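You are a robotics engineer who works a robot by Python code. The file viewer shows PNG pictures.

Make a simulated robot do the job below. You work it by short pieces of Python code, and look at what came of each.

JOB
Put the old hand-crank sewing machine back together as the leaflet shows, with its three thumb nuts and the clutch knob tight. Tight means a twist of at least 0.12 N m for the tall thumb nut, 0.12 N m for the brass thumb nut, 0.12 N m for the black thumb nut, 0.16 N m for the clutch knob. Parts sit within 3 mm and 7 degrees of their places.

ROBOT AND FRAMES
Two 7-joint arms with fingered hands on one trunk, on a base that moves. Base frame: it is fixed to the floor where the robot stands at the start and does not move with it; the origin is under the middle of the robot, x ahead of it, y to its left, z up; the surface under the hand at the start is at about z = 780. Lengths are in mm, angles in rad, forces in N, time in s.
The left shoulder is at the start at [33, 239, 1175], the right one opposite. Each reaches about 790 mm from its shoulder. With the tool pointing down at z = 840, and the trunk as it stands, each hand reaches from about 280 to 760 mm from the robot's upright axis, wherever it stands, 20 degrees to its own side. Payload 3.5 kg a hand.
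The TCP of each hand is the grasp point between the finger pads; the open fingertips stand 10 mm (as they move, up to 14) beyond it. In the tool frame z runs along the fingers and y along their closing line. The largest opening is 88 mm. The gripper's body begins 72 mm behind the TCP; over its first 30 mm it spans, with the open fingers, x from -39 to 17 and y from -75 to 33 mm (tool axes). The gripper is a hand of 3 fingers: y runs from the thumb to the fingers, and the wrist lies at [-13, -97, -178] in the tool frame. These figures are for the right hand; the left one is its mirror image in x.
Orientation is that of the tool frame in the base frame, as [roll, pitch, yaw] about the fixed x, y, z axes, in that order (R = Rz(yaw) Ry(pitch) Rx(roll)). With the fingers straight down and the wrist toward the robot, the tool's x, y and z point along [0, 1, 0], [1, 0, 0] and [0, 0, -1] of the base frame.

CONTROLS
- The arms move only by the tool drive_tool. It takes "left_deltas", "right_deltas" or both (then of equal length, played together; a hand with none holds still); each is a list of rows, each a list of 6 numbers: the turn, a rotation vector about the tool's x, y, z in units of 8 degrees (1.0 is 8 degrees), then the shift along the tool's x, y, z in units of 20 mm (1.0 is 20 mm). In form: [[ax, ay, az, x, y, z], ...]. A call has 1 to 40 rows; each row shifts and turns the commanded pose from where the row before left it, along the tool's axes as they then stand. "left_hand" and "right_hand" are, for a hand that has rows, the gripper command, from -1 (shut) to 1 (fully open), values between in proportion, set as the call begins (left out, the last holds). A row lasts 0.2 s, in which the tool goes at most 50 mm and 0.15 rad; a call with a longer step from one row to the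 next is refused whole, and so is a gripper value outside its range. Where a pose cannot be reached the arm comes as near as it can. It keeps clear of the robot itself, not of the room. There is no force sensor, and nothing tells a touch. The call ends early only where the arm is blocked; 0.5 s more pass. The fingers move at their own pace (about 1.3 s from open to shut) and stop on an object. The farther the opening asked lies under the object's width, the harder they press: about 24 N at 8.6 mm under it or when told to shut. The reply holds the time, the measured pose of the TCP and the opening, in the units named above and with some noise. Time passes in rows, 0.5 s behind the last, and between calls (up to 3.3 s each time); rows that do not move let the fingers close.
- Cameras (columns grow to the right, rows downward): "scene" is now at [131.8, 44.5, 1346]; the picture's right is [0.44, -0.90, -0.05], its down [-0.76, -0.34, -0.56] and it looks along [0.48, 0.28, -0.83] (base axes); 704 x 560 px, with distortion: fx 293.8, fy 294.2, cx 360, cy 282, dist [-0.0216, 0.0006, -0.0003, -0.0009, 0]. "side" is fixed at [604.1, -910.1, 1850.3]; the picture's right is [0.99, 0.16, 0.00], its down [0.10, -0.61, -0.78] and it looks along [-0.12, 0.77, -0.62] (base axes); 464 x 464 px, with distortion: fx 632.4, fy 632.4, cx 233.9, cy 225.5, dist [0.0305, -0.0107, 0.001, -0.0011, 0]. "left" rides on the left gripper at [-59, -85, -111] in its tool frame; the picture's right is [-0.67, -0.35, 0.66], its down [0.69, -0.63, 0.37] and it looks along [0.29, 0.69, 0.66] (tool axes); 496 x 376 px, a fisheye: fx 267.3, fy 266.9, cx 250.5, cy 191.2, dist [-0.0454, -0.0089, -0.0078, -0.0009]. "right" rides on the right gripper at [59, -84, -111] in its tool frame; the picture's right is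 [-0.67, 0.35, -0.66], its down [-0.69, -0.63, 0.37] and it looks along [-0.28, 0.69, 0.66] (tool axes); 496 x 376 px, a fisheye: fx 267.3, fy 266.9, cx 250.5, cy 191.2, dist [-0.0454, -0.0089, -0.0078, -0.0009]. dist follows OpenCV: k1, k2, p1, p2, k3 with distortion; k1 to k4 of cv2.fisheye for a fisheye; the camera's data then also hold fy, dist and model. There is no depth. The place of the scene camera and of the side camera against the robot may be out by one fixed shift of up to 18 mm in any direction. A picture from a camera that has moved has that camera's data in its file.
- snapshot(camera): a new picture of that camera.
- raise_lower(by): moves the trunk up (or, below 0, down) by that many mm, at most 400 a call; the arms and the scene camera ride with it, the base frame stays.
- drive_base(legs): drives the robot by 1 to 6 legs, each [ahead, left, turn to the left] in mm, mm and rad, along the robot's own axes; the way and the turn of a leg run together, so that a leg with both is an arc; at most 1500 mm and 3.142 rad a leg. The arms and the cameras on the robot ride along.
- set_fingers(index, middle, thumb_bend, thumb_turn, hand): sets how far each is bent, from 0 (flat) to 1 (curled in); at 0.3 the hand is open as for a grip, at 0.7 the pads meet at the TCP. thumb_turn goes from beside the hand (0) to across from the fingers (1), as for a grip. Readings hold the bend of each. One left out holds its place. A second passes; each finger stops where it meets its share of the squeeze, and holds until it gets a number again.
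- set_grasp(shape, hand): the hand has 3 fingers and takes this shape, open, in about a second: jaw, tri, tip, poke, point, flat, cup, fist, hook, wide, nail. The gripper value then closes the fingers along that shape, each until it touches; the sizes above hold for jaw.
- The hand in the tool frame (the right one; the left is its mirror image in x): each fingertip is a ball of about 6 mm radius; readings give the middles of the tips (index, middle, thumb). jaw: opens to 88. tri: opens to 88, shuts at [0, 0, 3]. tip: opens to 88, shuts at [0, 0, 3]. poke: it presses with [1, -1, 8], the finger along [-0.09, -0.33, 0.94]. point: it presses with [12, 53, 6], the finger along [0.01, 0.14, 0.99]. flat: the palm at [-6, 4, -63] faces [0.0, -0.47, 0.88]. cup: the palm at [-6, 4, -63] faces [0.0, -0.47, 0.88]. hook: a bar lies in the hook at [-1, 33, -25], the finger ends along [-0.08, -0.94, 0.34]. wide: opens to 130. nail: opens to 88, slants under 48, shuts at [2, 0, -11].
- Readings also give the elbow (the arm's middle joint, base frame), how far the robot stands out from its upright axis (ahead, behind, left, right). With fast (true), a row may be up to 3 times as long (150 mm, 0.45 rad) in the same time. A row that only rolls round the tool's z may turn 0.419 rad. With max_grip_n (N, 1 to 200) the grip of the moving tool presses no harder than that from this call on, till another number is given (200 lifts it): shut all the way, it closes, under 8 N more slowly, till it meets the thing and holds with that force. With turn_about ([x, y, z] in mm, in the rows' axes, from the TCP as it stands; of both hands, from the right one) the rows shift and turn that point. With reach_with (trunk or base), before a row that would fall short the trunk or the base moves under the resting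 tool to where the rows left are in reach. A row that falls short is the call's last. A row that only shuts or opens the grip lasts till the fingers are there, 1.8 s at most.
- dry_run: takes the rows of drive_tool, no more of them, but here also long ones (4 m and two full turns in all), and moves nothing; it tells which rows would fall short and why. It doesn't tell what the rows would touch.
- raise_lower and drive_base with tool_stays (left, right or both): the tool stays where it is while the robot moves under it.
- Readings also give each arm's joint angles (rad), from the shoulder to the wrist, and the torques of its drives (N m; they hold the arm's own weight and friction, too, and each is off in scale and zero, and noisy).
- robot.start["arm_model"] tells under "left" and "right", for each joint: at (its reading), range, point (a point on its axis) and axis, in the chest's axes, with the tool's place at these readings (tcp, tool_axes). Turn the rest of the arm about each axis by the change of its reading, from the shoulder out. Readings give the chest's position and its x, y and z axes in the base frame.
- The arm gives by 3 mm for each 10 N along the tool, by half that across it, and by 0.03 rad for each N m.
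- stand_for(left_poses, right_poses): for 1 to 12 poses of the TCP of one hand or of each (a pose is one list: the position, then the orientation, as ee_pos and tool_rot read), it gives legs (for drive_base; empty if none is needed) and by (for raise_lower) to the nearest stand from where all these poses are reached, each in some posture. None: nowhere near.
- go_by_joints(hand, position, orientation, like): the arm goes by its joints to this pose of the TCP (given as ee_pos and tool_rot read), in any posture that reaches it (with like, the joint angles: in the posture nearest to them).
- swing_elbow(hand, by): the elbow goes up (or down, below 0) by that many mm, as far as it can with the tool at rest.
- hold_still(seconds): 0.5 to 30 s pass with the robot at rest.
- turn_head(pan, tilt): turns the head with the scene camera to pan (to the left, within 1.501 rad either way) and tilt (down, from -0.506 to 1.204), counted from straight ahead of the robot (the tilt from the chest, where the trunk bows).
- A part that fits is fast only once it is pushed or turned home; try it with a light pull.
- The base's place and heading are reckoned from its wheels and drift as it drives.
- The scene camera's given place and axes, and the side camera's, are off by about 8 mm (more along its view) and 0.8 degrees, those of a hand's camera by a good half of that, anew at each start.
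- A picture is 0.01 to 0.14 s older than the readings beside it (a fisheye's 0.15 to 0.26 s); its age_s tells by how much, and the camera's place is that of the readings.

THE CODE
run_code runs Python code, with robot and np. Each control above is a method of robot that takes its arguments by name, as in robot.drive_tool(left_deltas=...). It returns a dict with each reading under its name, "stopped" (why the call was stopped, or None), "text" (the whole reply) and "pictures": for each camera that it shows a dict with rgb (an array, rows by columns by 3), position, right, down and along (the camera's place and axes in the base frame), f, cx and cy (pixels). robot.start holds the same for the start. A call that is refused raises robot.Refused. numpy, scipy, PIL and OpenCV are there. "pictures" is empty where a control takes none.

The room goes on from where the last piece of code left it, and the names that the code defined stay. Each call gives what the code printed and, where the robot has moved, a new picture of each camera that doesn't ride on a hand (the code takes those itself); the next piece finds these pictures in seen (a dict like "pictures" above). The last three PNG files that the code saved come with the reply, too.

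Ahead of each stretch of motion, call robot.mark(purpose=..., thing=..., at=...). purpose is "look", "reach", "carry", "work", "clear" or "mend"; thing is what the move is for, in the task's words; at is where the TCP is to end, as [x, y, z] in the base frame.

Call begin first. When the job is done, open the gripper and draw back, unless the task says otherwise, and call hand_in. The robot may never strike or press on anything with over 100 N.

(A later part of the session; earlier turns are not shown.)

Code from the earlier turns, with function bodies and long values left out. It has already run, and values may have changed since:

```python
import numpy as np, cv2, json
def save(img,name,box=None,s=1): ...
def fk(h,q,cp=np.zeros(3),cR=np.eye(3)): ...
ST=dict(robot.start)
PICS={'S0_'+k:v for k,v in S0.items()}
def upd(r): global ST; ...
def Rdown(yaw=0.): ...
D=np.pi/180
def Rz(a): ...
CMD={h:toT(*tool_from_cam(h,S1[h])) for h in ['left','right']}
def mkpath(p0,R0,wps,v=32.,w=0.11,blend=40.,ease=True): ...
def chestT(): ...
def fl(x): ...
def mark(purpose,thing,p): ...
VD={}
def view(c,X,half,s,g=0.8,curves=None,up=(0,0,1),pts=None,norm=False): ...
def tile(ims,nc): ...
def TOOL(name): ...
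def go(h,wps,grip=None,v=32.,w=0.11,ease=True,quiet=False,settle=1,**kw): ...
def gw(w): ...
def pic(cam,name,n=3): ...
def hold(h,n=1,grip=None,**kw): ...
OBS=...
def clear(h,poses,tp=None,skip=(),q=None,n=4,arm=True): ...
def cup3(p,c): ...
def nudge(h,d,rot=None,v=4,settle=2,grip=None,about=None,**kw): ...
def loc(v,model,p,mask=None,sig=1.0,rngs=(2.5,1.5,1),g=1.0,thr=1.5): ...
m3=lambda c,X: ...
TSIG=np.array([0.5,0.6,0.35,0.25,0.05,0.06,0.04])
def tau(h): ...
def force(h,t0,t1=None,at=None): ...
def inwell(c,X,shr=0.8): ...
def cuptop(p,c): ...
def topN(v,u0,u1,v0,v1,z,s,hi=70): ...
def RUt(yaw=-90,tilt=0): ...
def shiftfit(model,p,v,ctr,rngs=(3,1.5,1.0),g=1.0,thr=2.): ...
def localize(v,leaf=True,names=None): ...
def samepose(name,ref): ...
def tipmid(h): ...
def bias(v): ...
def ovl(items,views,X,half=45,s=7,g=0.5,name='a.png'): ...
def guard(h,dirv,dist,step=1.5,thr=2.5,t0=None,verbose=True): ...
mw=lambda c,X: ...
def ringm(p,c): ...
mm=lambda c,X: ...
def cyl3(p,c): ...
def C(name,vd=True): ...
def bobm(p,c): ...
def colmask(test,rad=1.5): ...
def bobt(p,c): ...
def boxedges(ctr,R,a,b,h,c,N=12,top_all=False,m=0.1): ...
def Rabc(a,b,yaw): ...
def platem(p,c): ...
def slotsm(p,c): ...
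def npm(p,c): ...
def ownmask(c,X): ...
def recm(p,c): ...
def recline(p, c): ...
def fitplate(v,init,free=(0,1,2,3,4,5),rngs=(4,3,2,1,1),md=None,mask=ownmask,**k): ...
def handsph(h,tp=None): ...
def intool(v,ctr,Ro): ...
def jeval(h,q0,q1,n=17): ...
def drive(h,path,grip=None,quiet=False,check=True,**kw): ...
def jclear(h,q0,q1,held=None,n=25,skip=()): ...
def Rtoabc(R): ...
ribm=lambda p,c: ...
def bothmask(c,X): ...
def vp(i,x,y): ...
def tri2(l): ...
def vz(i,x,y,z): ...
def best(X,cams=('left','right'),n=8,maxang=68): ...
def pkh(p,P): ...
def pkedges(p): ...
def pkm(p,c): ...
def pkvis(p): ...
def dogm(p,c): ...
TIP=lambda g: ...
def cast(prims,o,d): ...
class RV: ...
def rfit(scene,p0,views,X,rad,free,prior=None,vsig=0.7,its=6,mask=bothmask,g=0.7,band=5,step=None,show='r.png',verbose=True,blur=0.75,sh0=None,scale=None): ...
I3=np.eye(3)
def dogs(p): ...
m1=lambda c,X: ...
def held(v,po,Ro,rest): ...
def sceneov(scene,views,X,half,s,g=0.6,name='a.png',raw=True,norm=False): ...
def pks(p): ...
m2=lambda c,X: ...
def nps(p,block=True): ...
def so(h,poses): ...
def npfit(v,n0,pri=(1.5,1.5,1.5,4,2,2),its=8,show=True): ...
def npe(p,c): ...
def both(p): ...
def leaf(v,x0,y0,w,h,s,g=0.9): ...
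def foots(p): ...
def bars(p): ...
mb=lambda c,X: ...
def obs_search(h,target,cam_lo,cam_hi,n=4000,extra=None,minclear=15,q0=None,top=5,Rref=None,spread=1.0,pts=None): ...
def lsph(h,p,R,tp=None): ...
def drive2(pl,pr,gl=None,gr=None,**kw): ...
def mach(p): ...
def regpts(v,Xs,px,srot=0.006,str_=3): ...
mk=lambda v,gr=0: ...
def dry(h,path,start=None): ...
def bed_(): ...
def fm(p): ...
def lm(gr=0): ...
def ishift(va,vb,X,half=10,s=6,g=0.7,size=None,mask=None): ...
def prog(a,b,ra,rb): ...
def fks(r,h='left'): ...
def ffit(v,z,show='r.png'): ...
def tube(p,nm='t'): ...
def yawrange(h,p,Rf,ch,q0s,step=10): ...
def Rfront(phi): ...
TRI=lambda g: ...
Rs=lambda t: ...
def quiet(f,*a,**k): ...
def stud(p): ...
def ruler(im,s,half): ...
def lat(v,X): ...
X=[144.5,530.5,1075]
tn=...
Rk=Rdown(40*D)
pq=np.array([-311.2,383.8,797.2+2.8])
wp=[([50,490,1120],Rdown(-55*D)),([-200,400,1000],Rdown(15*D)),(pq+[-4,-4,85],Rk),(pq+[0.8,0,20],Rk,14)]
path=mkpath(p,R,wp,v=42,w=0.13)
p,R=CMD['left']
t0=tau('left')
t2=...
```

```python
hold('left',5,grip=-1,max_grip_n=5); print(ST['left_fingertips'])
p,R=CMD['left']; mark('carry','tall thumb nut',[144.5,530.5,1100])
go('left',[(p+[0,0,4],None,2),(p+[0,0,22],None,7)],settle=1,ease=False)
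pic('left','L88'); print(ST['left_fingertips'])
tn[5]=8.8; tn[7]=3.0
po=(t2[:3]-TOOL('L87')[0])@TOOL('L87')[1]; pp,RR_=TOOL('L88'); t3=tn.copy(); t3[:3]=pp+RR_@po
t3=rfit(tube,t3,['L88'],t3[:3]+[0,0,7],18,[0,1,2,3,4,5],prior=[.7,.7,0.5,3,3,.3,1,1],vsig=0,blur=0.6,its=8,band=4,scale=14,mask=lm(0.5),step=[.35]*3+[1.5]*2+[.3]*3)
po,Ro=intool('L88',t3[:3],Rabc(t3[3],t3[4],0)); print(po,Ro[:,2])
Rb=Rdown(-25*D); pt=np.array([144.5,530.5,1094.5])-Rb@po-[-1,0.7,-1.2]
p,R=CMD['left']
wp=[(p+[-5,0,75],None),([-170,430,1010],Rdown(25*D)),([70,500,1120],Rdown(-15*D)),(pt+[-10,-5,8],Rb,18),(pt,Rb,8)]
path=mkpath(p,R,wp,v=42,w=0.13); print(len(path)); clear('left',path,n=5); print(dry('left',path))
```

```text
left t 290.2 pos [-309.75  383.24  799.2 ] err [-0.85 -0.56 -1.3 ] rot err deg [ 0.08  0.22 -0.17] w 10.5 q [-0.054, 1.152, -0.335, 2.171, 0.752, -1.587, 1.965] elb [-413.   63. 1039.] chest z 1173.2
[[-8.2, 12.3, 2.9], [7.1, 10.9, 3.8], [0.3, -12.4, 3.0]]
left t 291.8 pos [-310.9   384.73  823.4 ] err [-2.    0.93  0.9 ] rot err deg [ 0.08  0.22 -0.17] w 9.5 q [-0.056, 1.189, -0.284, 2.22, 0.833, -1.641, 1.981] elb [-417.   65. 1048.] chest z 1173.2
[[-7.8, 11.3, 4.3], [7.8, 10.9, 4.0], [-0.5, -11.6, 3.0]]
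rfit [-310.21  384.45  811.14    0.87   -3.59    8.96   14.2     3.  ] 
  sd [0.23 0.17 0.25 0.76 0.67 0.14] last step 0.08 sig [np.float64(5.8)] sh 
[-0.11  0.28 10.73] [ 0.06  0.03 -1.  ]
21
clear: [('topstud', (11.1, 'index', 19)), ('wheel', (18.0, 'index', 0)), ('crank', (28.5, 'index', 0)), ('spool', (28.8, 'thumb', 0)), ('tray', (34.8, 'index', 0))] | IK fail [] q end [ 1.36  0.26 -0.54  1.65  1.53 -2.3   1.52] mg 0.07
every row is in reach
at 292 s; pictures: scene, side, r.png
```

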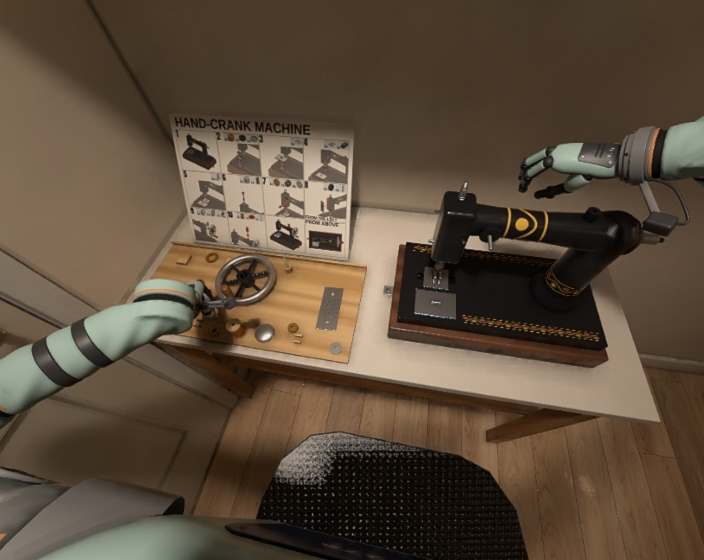

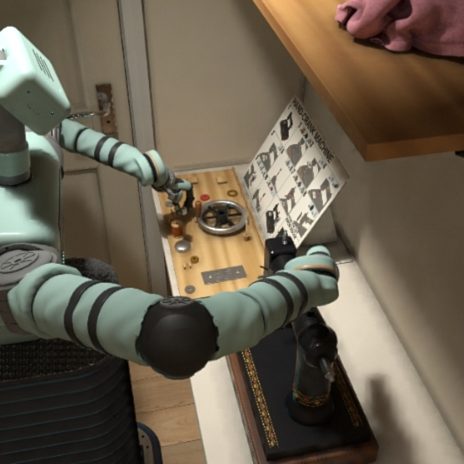

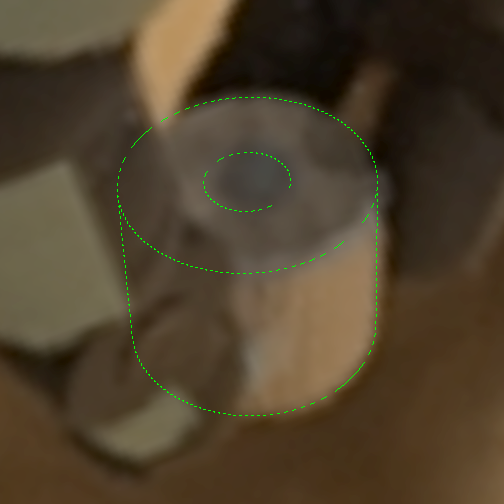

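```python
drive('left',path+[path[-1]]*2)
pic('left','L89'); pic('right','R57'); samepose('R57','R52'); print(ST['left_fingertips'],ST["left joints allow a turn about the tool's z of"])
pp,RR_=TOOL('L89'); t4=t3.copy(); t4[:3]=pp+RR_@po; t4[3:5]=0; print(t4)
def stud(p):
    u,v,zt=p[:3]; return [('c',np.array([u,v,zt-5]),I3,(2.7,5),'th'),('c',np.array([u,v,zt-20.5]),I3,(4.85,10.5),'spr')]
st=np.array([144.4,530.5,1090.])
sceneov(stud(st)+tube(t4),['L89','R57'],[144.5,530.5,1092],26,12,g=0.7)
```

```text
left t 297.1 pos [ 145.05  531.26 1104.8 ] err [-0.24  1.66 -1.63] rot err deg [-0.06  0.09  0.09] w 11.1 q [1.367, 0.276, -0.562, 1.67, 1.545, -2.299, 1.543] elb [-128.  374. 1108.] chest z 1174.7
[[-8.2, 10.5, 2.9], [6.8, 11.4, 3.6], [-0.5, -11.6, 3.0]] [2.094, -1.571]
[ 142.92  531.13 1094.86    0.      0.      8.96   14.2     3.  ]
at 297 s; pictures: scene, side, a.png
```

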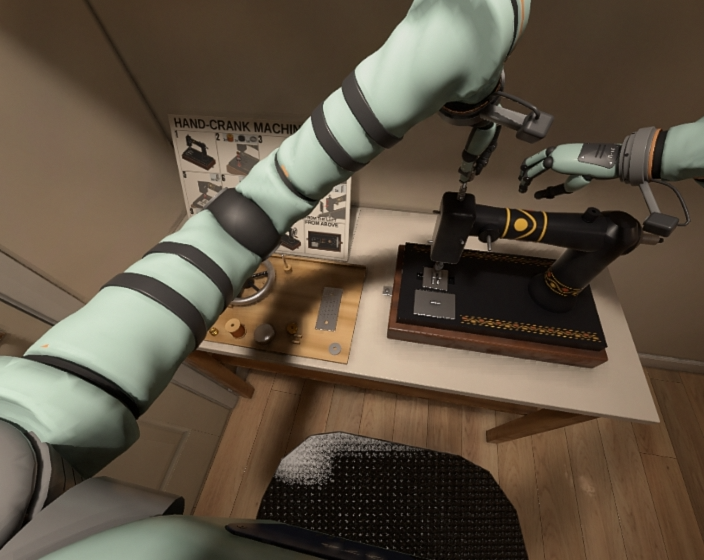

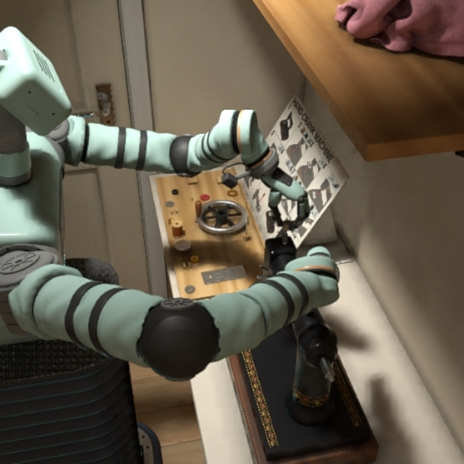

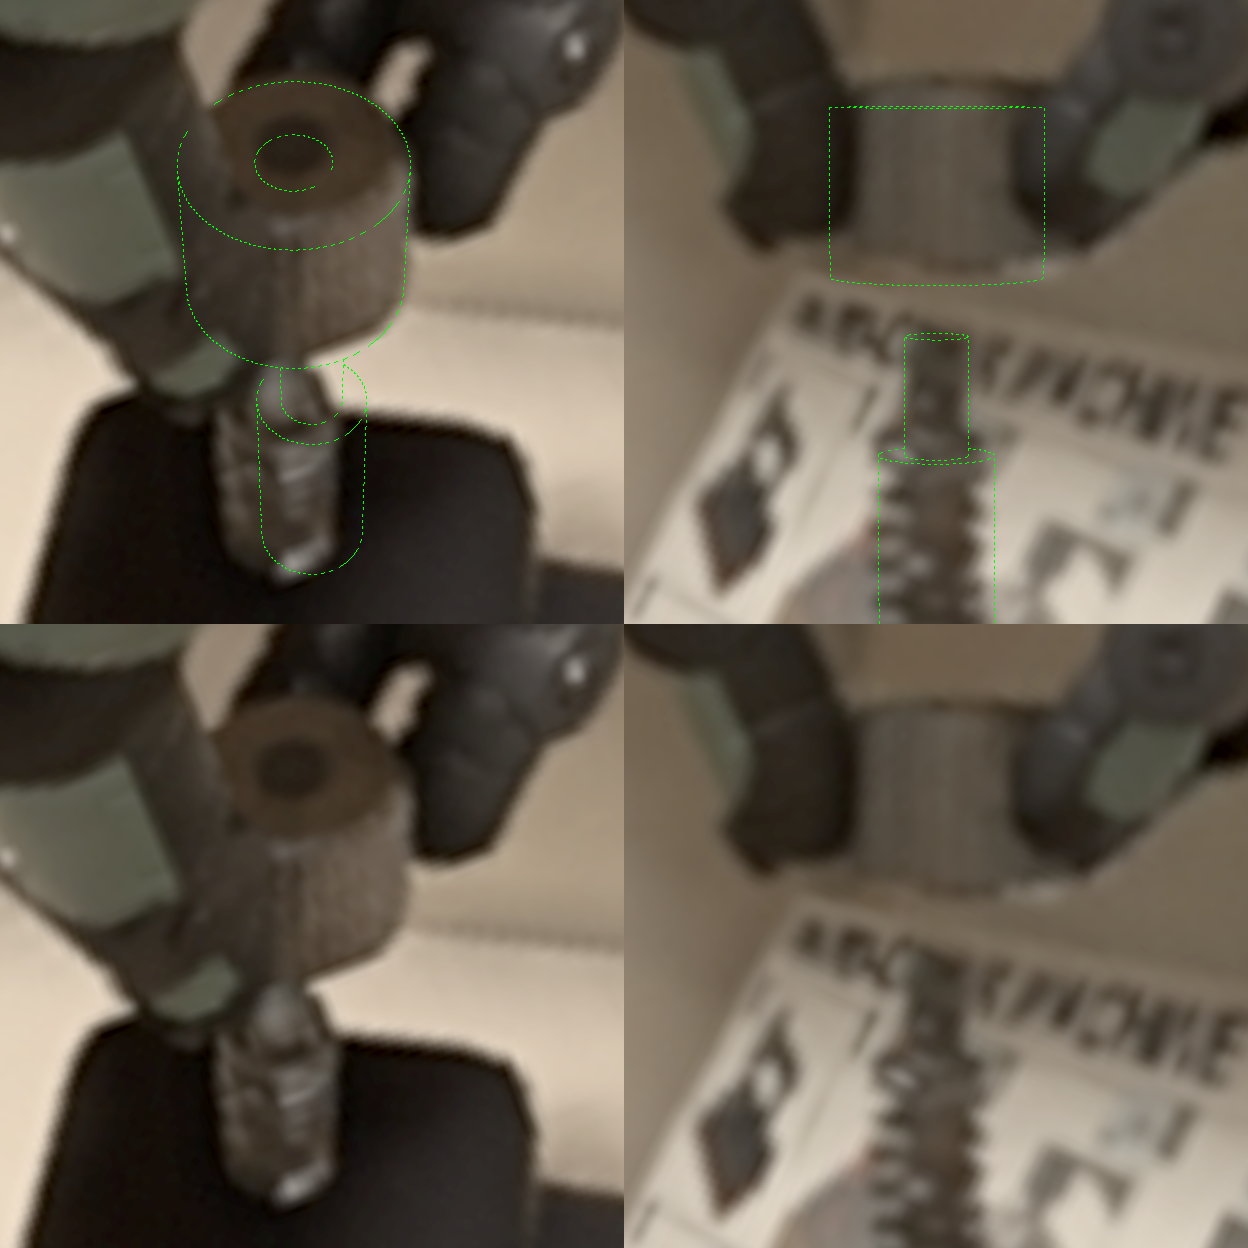

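```python
def ns(p): return stud(st)+tube(np.r_[p[:5],8.9,14.2,3.0])+[('b',np.array([144.4,520.6,1039]),Rz(.5*D),(23.5,26.5,20),'head')]
n0=np.array([145.3,531,1096,0,0])
n1_=rfit(ns,n0,['L89','R57'],[144.5,530.5,1090],24,range(5),prior=[2,2,2,3,3],vsig=[2,.5],blur=0.6,its=9,band=3,scale=12,mask=lambda c,X:lm(0.5)(c,X)*(X[:,2]>1061),step=[.35]*3+[1.5]*2,sh0=[[2.6,0,0.5],[0,0,0]])
print(n1_[:3]-st, lat('L89',st),lat('R57',st))
```

```text
rfit [ 145.94  532.32 1096.83   -3.22   -3.37] 
  sd [0.15 0.33 0.35 1.16 0.8 ] last step 0.64 sig [np.float64(11.4), np.float64(12.9)] sh [[2.6, -0.9, 3.4], [0.2, -0.1, -0.2]]
[1.54 1.82 6.83] [ 0.99  0.15 -0.  ] [ 0.37  0.93 -0.  ]
at 297 s; pictures: r.png
```

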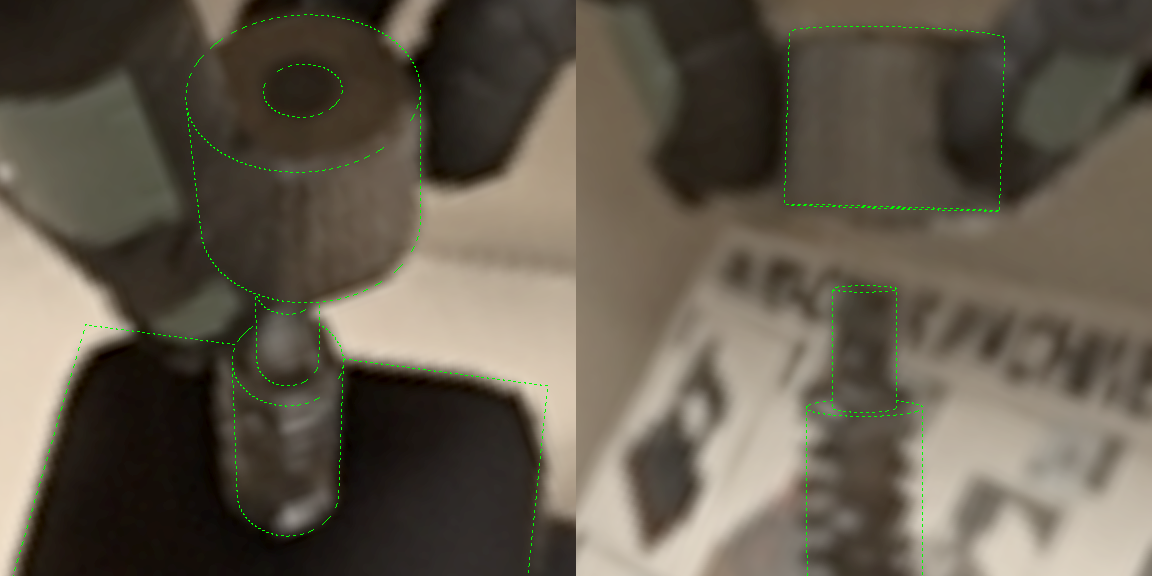

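```python
X=[144.4,530.5,1095]
save(tile([ruler(view('L89',[142.4,530.5,1095],(16,18),22,0.6,norm=99),22,18),ruler(view('R57',X,(16,18),22,0.8,norm=80),22,18)],2),'a.png')
```

```text
at 297 s; pictures: a.png
```

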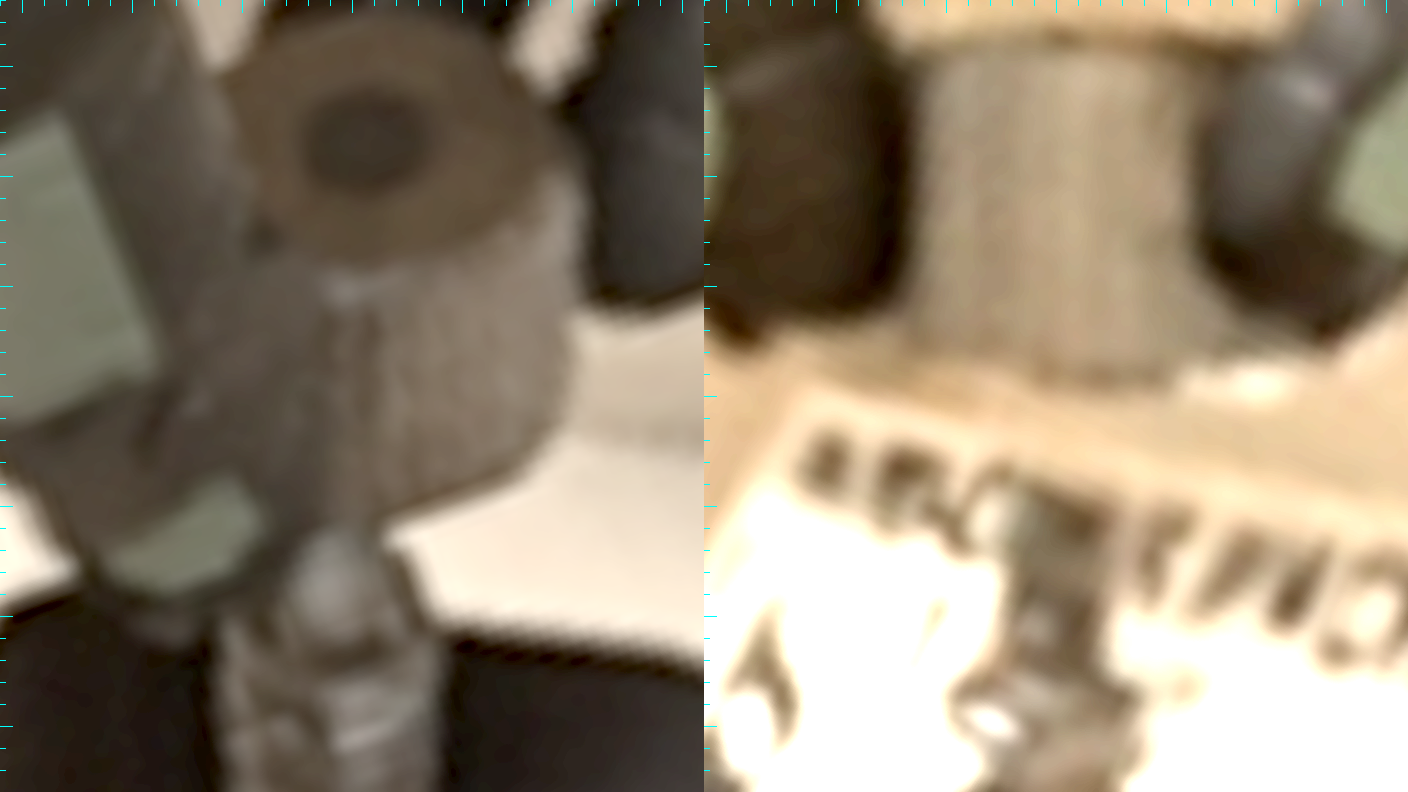

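```python
p,R=CMD['left']
nudge('left',[-1.15,-1.25,-3.8],rot=[1.8,0,0],about=p-[0,0,10],v=1.5,settle=2)
pic('left','L90'); pic('right','R58'); samepose('R58','R52'); print(ST['left_fingertips'])
X=[144.4,530.5,1092]
save(tile([ruler(view('L90',[142.4,530.5,1092],(16,18),22,0.6,norm=99),22,18),ruler(view('R58',X,(16,18),22,0.8,norm=88),22,18)],2),'a.png')
print(ishift('R57','R58',[144.4,530.5,1103],(20,5)),ishift('R57','R58',[144.4,530.5,1070],(8,8)),ishift('L89','L90',[142,530.5,1066],(18,8)))
```

```text
left t 298.2 pos [ 143.54  528.94 1101.2 ] err [-0.59  0.91 -1.43] rot err deg [-0.23  0.03  0.08] w 11.2 q [1.344, 0.279, -0.569, 1.707, 1.51, -2.286, 1.538] elb [-129.  374. 1102.] chest z 1174.7
[[-8.2, 10.5, 2.9], [6.8, 11.4, 3.6], [-0.5, -11.6, 3.0]]
(array([-2.48,  3.7 ]), 0.978) (array([0.1 , 0.03]), 0.989) (array([ 2.79, -1.74]), 0.947)
at 298 s; pictures: scene, side, a.png
```

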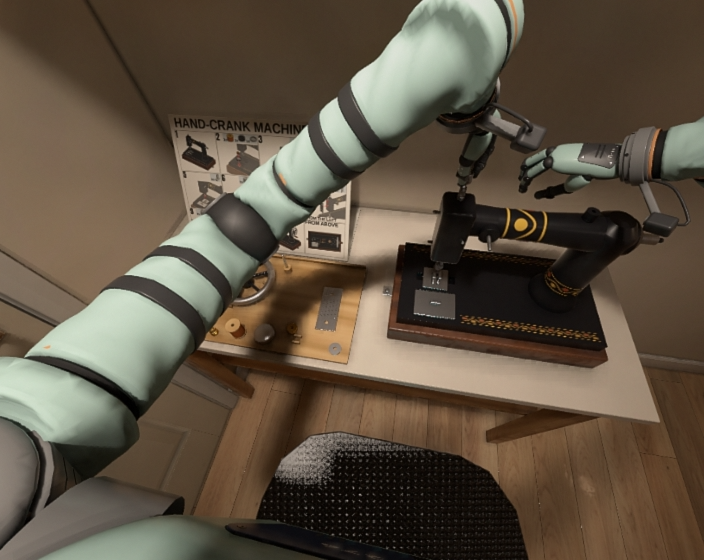

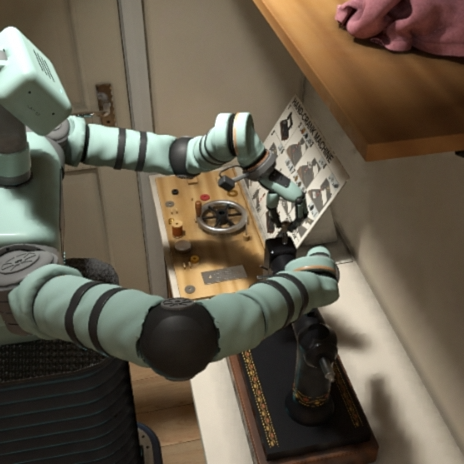

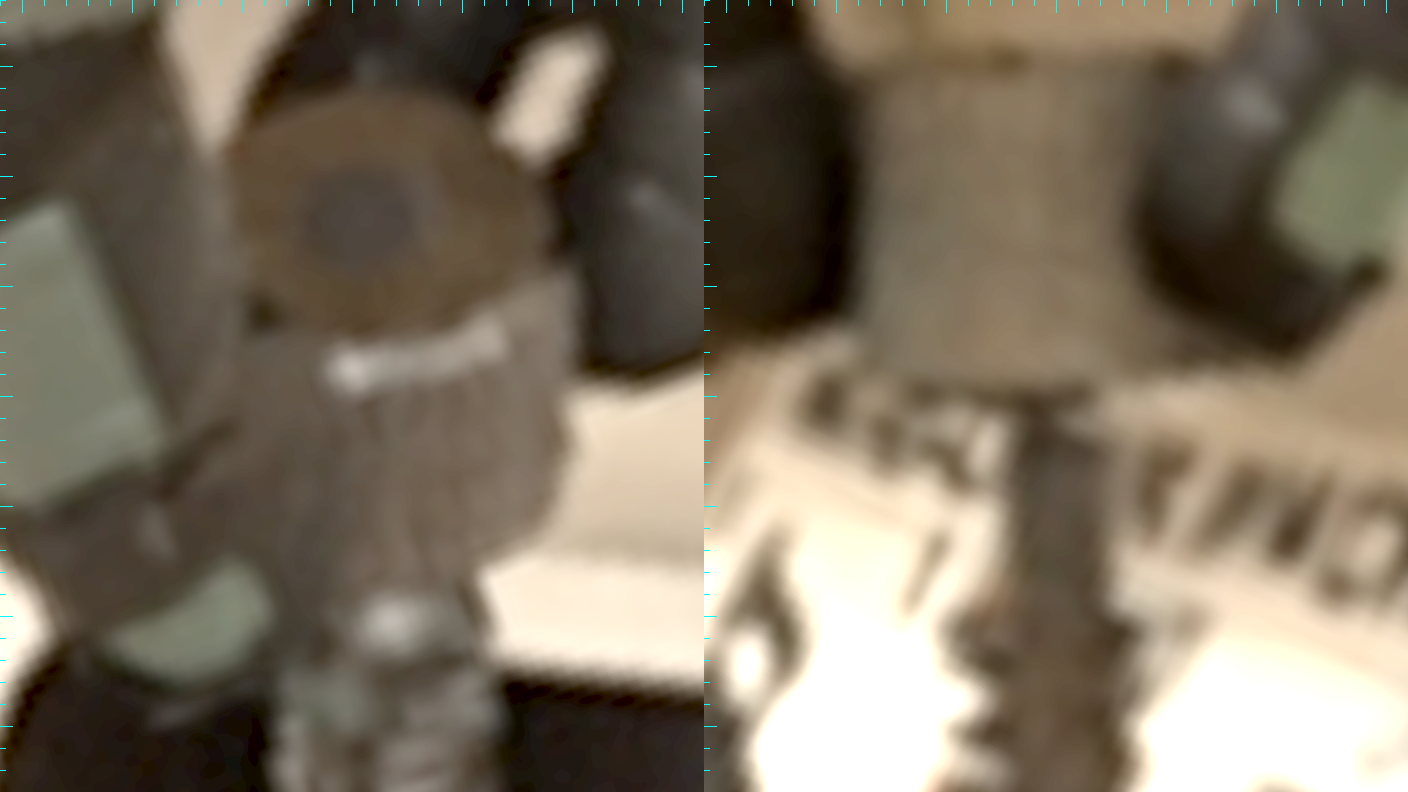

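```python
t0=tau('left'); mark('work','tall thumb nut',[144.5,530.5,1091])
nudge('left',[0.4,0.1,-1.0],v=0.6,settle=0,quiet=True)
hit=guard('left',[0,0,-1],4.8,step=1.2,thr=2.0,t0=t0)
pic('left','L91'); pic('right','R59'); samepose('R59','R52'); print(ST['left_fingertips'])
save(tile([ruler(view('L91',[142.4,530.5,1092],(16,18),22,0.6,norm=99),22,18),ruler(view('R59',X,(16,18),22,0.8,norm=88),22,18)],2),'a.png')
print(ishift('R58','R59',[144.4,530.5,1100],(20,5)),ishift('R58','R59',[144.4,530.5,1070],(8,8)))
```

```text
s 1.2 cmd [ 144.53  528.13 1100.43] err [-0.47  0.02 -1.  ] F [0.05 0.4  1.21]
  s 2.4 cmd [ 144.53  528.13 1099.23] err [-0.61  0.98 -2.61] F [ 0.72  1.32 -0.39]
  s 3.6 cmd [ 144.53  528.13 1098.03] err [-0.45  1.2  -2.4 ] F [-0.32  1.53 -0.52]
  s 4.8 cmd [ 144.53  528.13 1096.83] err [-0.59  1.36 -1.52] F [-0.42  0.4   1.23]
[[-8.0, 12.0, 3.1], [7.5, 11.0, 3.9], [-0.2, -10.6, 1.8]]
(array([0.33, 5.  ]), 0.924) (array([-0.38, -0.11]), 0.972)
at 301 s; pictures: scene, side, a.png
```

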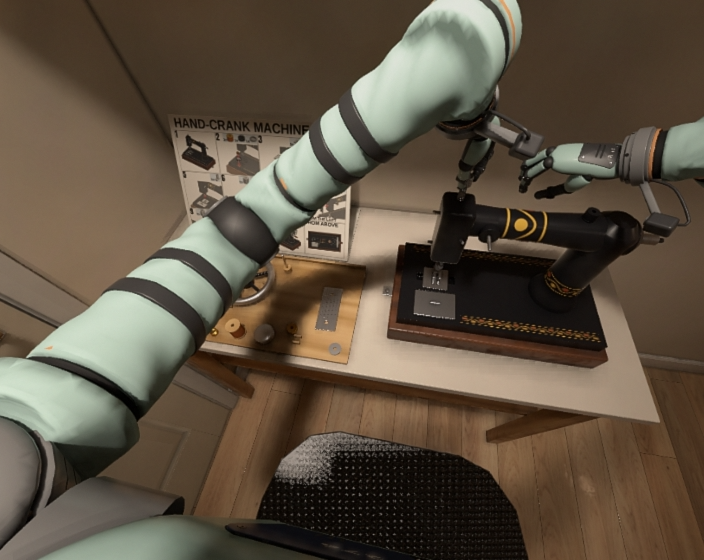

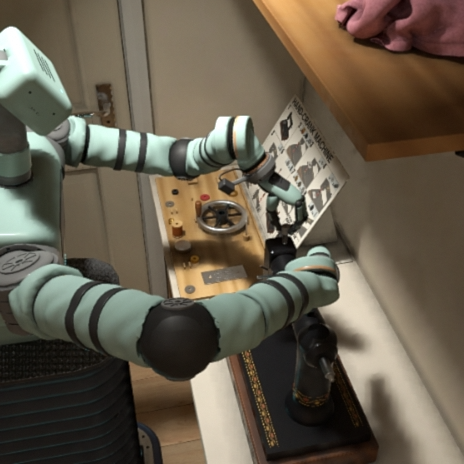

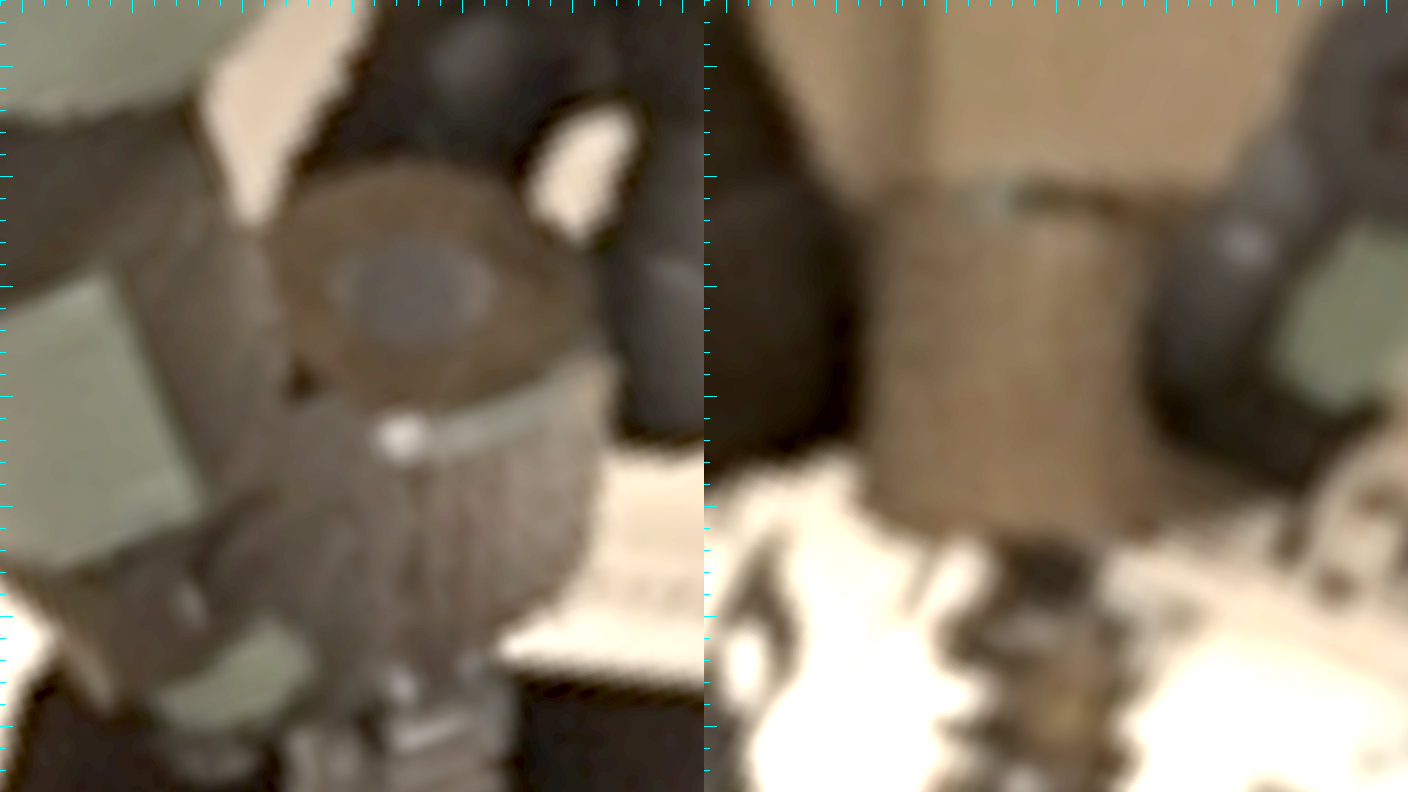

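```python
hit=guard('left',[0,0,-1],3.0,step=1.0,thr=2.5,t0=t0)
pic('left','L92'); pic('right','R60'); samepose('R60','R52'); print(ST['left_fingertips'])
save(tile([ruler(view(v,X,(16,18),22,0.8,norm=92),22,18) for v in('R59','R60')],2),'a.png')
```

```text
s 1.0 cmd [ 144.53  528.13 1095.83] err [-0.71  1.32 -0.29] F [-0.94 -0.64  2.04]
  s 2.0 cmd [ 144.53  528.13 1094.83] err [-0.12  0.95 -0.32] F [-1.18 -0.3   3.75]
[[-8.1, 11.1, 2.8], [7.0, 10.9, 2.7], [-1.0, -11.8, 1.5]]
at 302 s; pictures: scene, side, a.png
```

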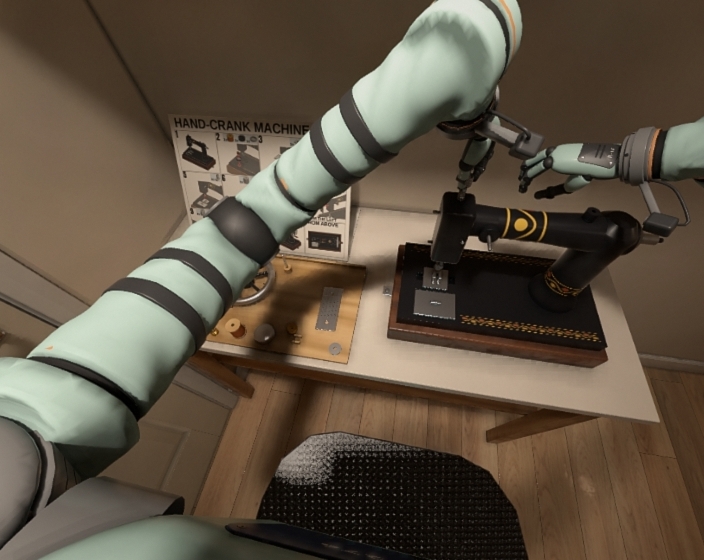

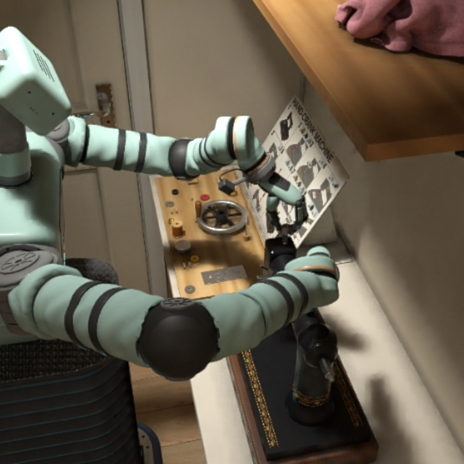

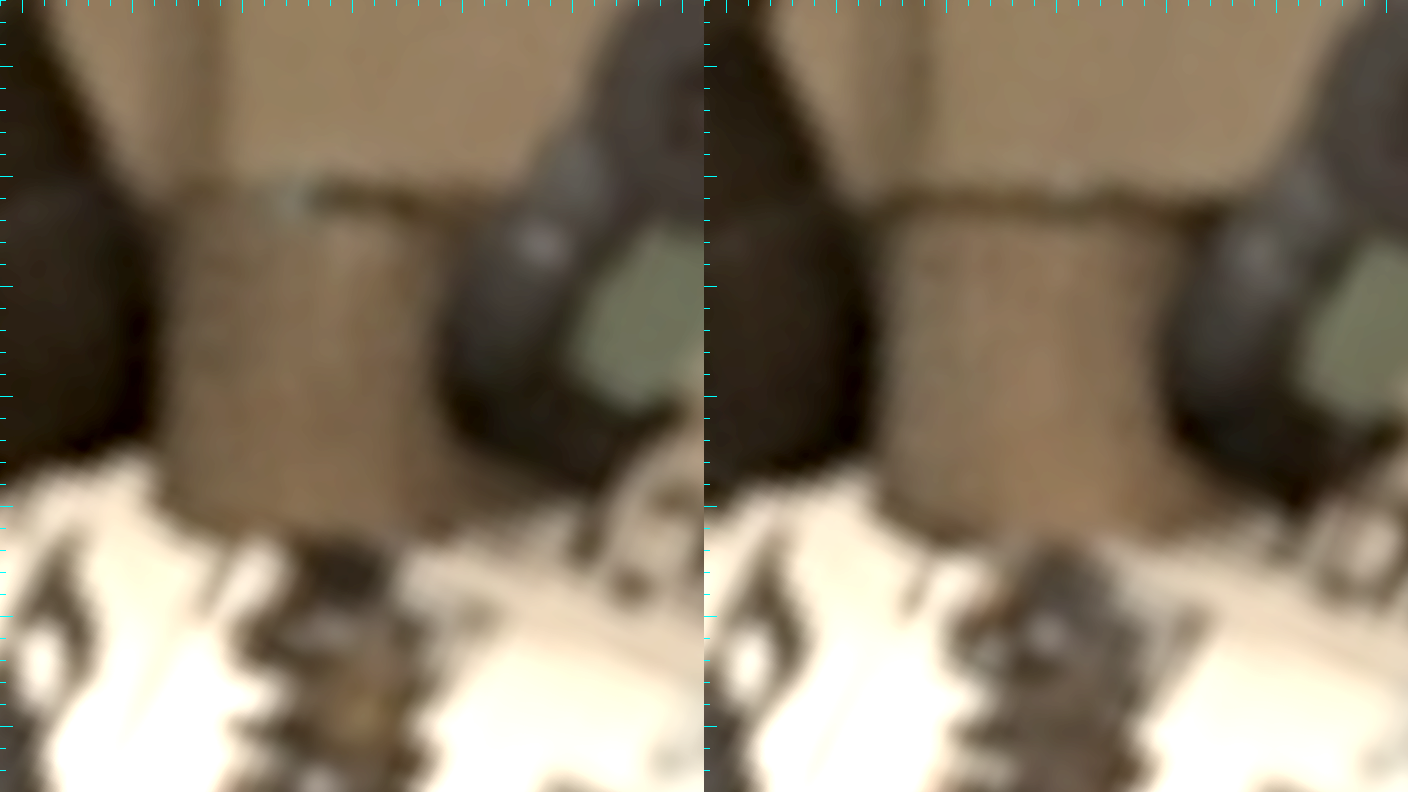

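```python
print(TSIG)
def roll(h,deg,w=0.3,dz=0.,grip=None,settle=1,pre=0,ease=True,**kw):
    """roll about the tool's z (positive = clockwise seen along the fingers), then advance dz along it"""
    p,R=CMD[h]; a=deg*D; n=max(1,int(np.ceil(abs(a)/w)))
    wts=np.ones(n+(1 if ease and n>2 else 0))
    if len(wts)>n: wts[0]=wts[-1]=0.5
    cum=np.cumsum(wts)/wts.sum(); path=[(p,R)]*pre; k=len(cum)//2
    for i,c in enumerate(cum):
        path.append((p+(R[:,2]*dz if (i>=k and dz) else 0),R@Rz(a*c)))
        if dz and i==k-1: path.append((p+R[:,2]*dz,R@Rz(a*c)))
    return drive(h,path+[path[-1]]*settle,grip,**kw)
def wrench(h,t0,t1=None):
    cp,cR=chestT(); p,R,pts,axs=fk(h,ST[h+'_joint angles'],cp,cR); J=np.c_[np.cross(axs,p-pts)/1000,axs]; dt=(tau(h) if t1 is None else t1)-t0
    A=J/TSIG[:,None]; pr=np.diag([1/5.]*3+[1/0.3]*3); H=np.linalg.inv(A.T@A+pr@pr); w=-H@A.T@(dt/TSIG)
    z=np.r_[0,0,0,R[:,2]]; return w[:3].round(1),(R.T@w[3:]).round(3),round(float(np.sqrt(z@H@z)),3)
p,R=CMD['left']; Rv=Rdown(-25*D)
go('left',[(p+[0,0.3,0.3],Rv)],ease=False,settle=0,quiet=True,grip=-1,max_grip_n=8)
roll('left',100,w=0.22,settle=2)
pic('left','L93'); pic('right','R61'); samepose('R61','R52'); print(ST['left_fingertips'],ST["left joints allow a turn about the tool's z of"])
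save(tile([ruler(view(v,X,(16,18),22,0.8,norm=92),22,18) for v in('R60','R61')],2),'a.png')
save(view('L93',[144.4,530.5,1088],25,14,0.6),'b.png')
```

```text
[0.5  0.6  0.35 0.25 0.05 0.06 0.04]
left t 304.8 pos [ 145.79  528.95 1093.6 ] err [ 1.25  0.52 -1.53] rot err deg [-0.15 -0.01 -0.24] w 9.3 q [1.548, 0.208, -0.482, 0.906, 2.457, -2.384, -0.274] elb [ -91.  385. 1162.] chest z 1174.7
[[-5.6, 9.3, 3.2], [6.7, 9.4, 2.8], [0.6, -12.4, 2.8]] [0.349, -3.316]
at 305 s; pictures: scene, side, a.png, b.png
```

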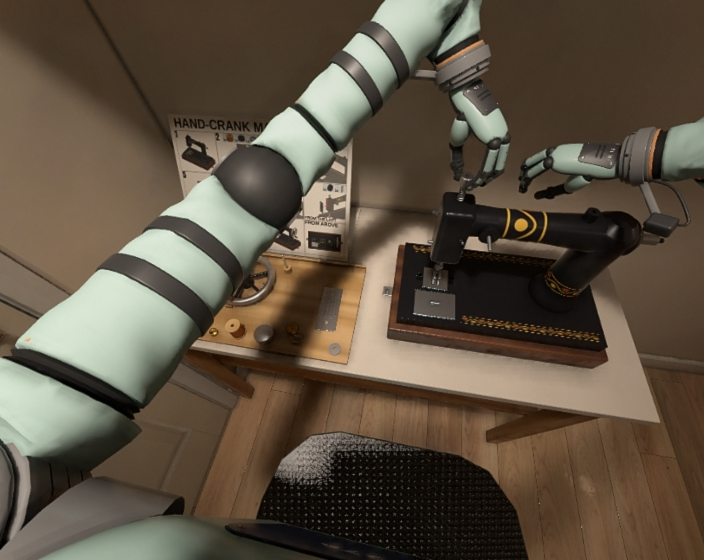

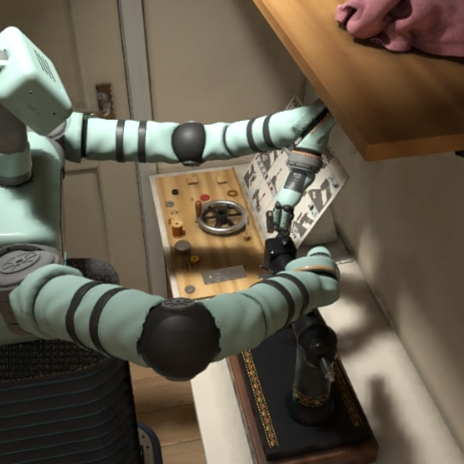

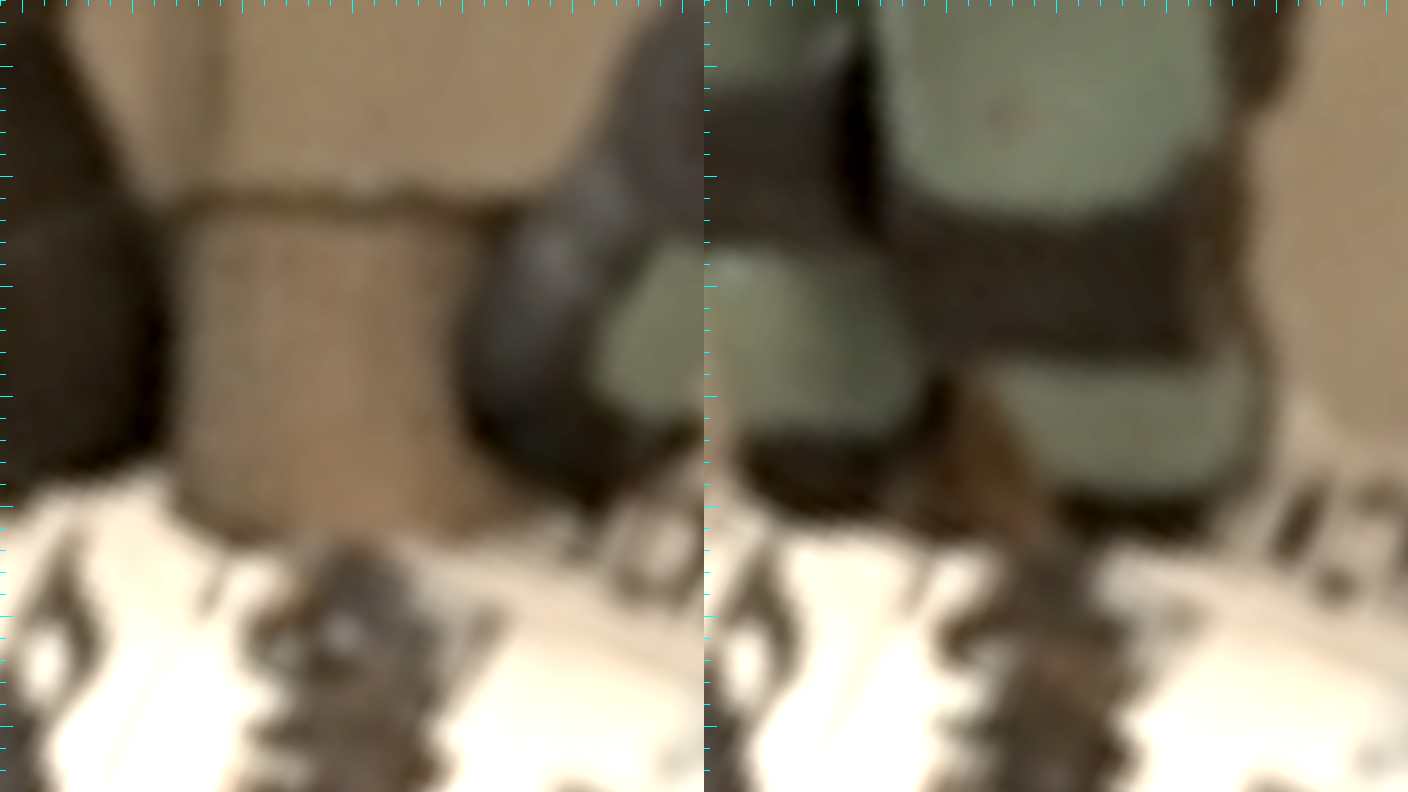

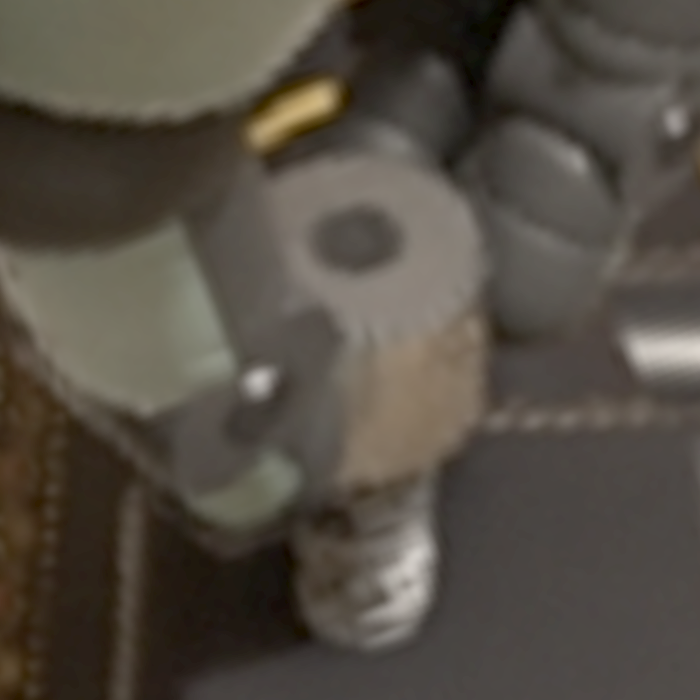

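```python
def stroke(h,back,fwd,n_grip=8,dz_open=0.,dz_turn=0.,open_w=22,w=0.3,wb=0.4):
    roll(h,-back,w=wb,dz=dz_open,grip=gw(open_w),pre=1,settle=0,quiet=True)
    hold(h,2,grip=-1,max_grip_n=n_grip,quiet=True); a=ST[h+'_fingertips']
    roll(h,fwd,w=w,dz=dz_turn,settle=1); print('  tips',a,'->',ST[h+'_fingertips'])
t1=tau('left')
roll('left',-180,w=0.4,dz=-1.5,grip=gw(22),pre=2,settle=2)
pic('left','L94'); pic('right','R62'); samepose('R62','R52'); print(ST['left_fingertips'],ST["left joints allow a turn about the tool's z of"])
save(tile([ruler(view(v,X,(16,18),22,0.8,norm=92),22,18) for v in('R60','R62')],2),'a.png')
pp,RR_=TOOL('L94'); t4=np.r_[144.4,530.5,1084.5,0,0,8.9,14.2,3.]
t5=rfit(tube,t4,['L94'],[144.4,530.5,1092],18,[0,1],prior=[3,3,1,3,3,.3,1,1],vsig=0,blur=0.6,its=9,band=4,scale=14,mask=lm(0.5)); print((t5[:3]-pp)@RR_, pp-CMD['left'][0])
```

```text
left t 309.0 pos [ 144.4   528.94 1095.6 ] err [-0.14  0.51 -1.03] rot err deg [-0.02  0.27  0.02] w 20.0 q [2.169, 0.269, -1.662, 1.196, 2.426, -2.213, 2.998] elb [ -48.  347. 1315.] chest z 1174.0
[[-7.2, 16.9, 3.5], [7.8, 16.6, 4.3], [-0.3, -17.6, 2.6]] [3.491, -0.175]
rfit [ 146.66  530.39 1084.5     0.      0.      8.9    14.2     3.  ] 
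  sd [0.08 0.06] last step 0.10 sig [np.float64(9.4)] sh 
[-1.82 -1.21 10.02] [ 0.14  1.16 -2.1 ]
at 309 s; pictures: scene, side, a.png, r.png
```

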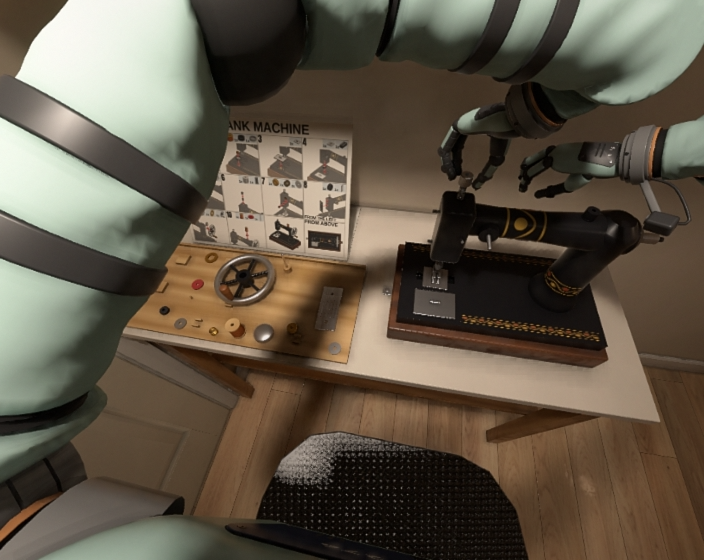

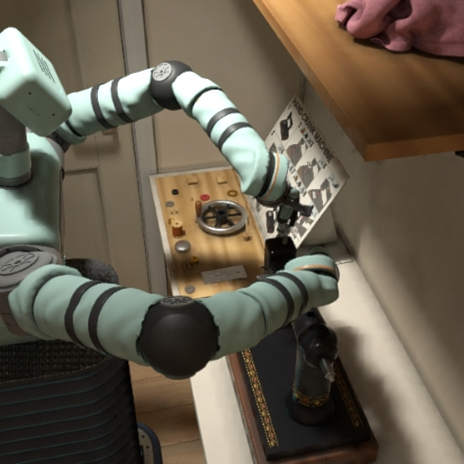

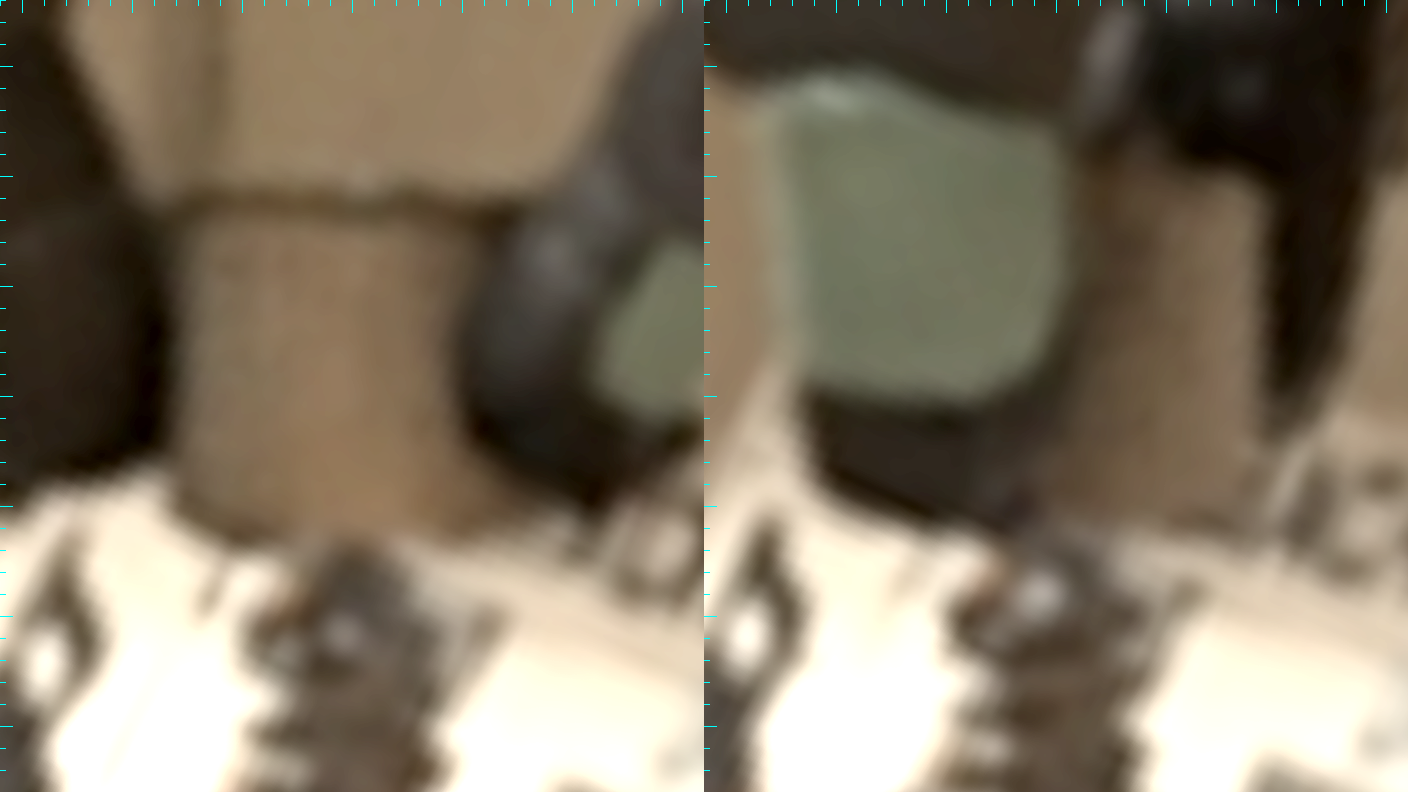

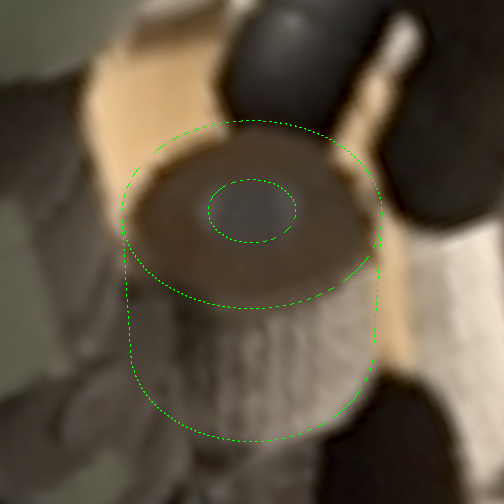

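```python
import inspect
pic('left','L95'); pic('right','R63'); samepose('R63','R52')
X=np.array([144.4,530.5,1087])
save('a.png',tile([view('L95',X,30,8),view('R63',X,30,8)],2)) if False else None
```

```text
at 309 s; pictures: none, as the robot has not moved
```

```python
X=np.array([144.4,530.5,1087])
save(tile([ruler(view('L95',X,28,9),9,28),ruler(view('R63',X,28,9),9,28)],2),'a.png')
save(tile([PICS['L95']['rgb'],PICS['R63']['rgb']],2),'b.png')
print(ST['left_fingertips'], ST['left_joint angles'])
```

```text
[[-7.2, 16.9, 3.5], [7.8, 16.6, 4.3], [-0.3, -17.6, 2.6]] [2.169, 0.269, -1.662, 1.196, 2.426, -2.213, 2.998]
at 309 s; pictures: a.png, b.png
```

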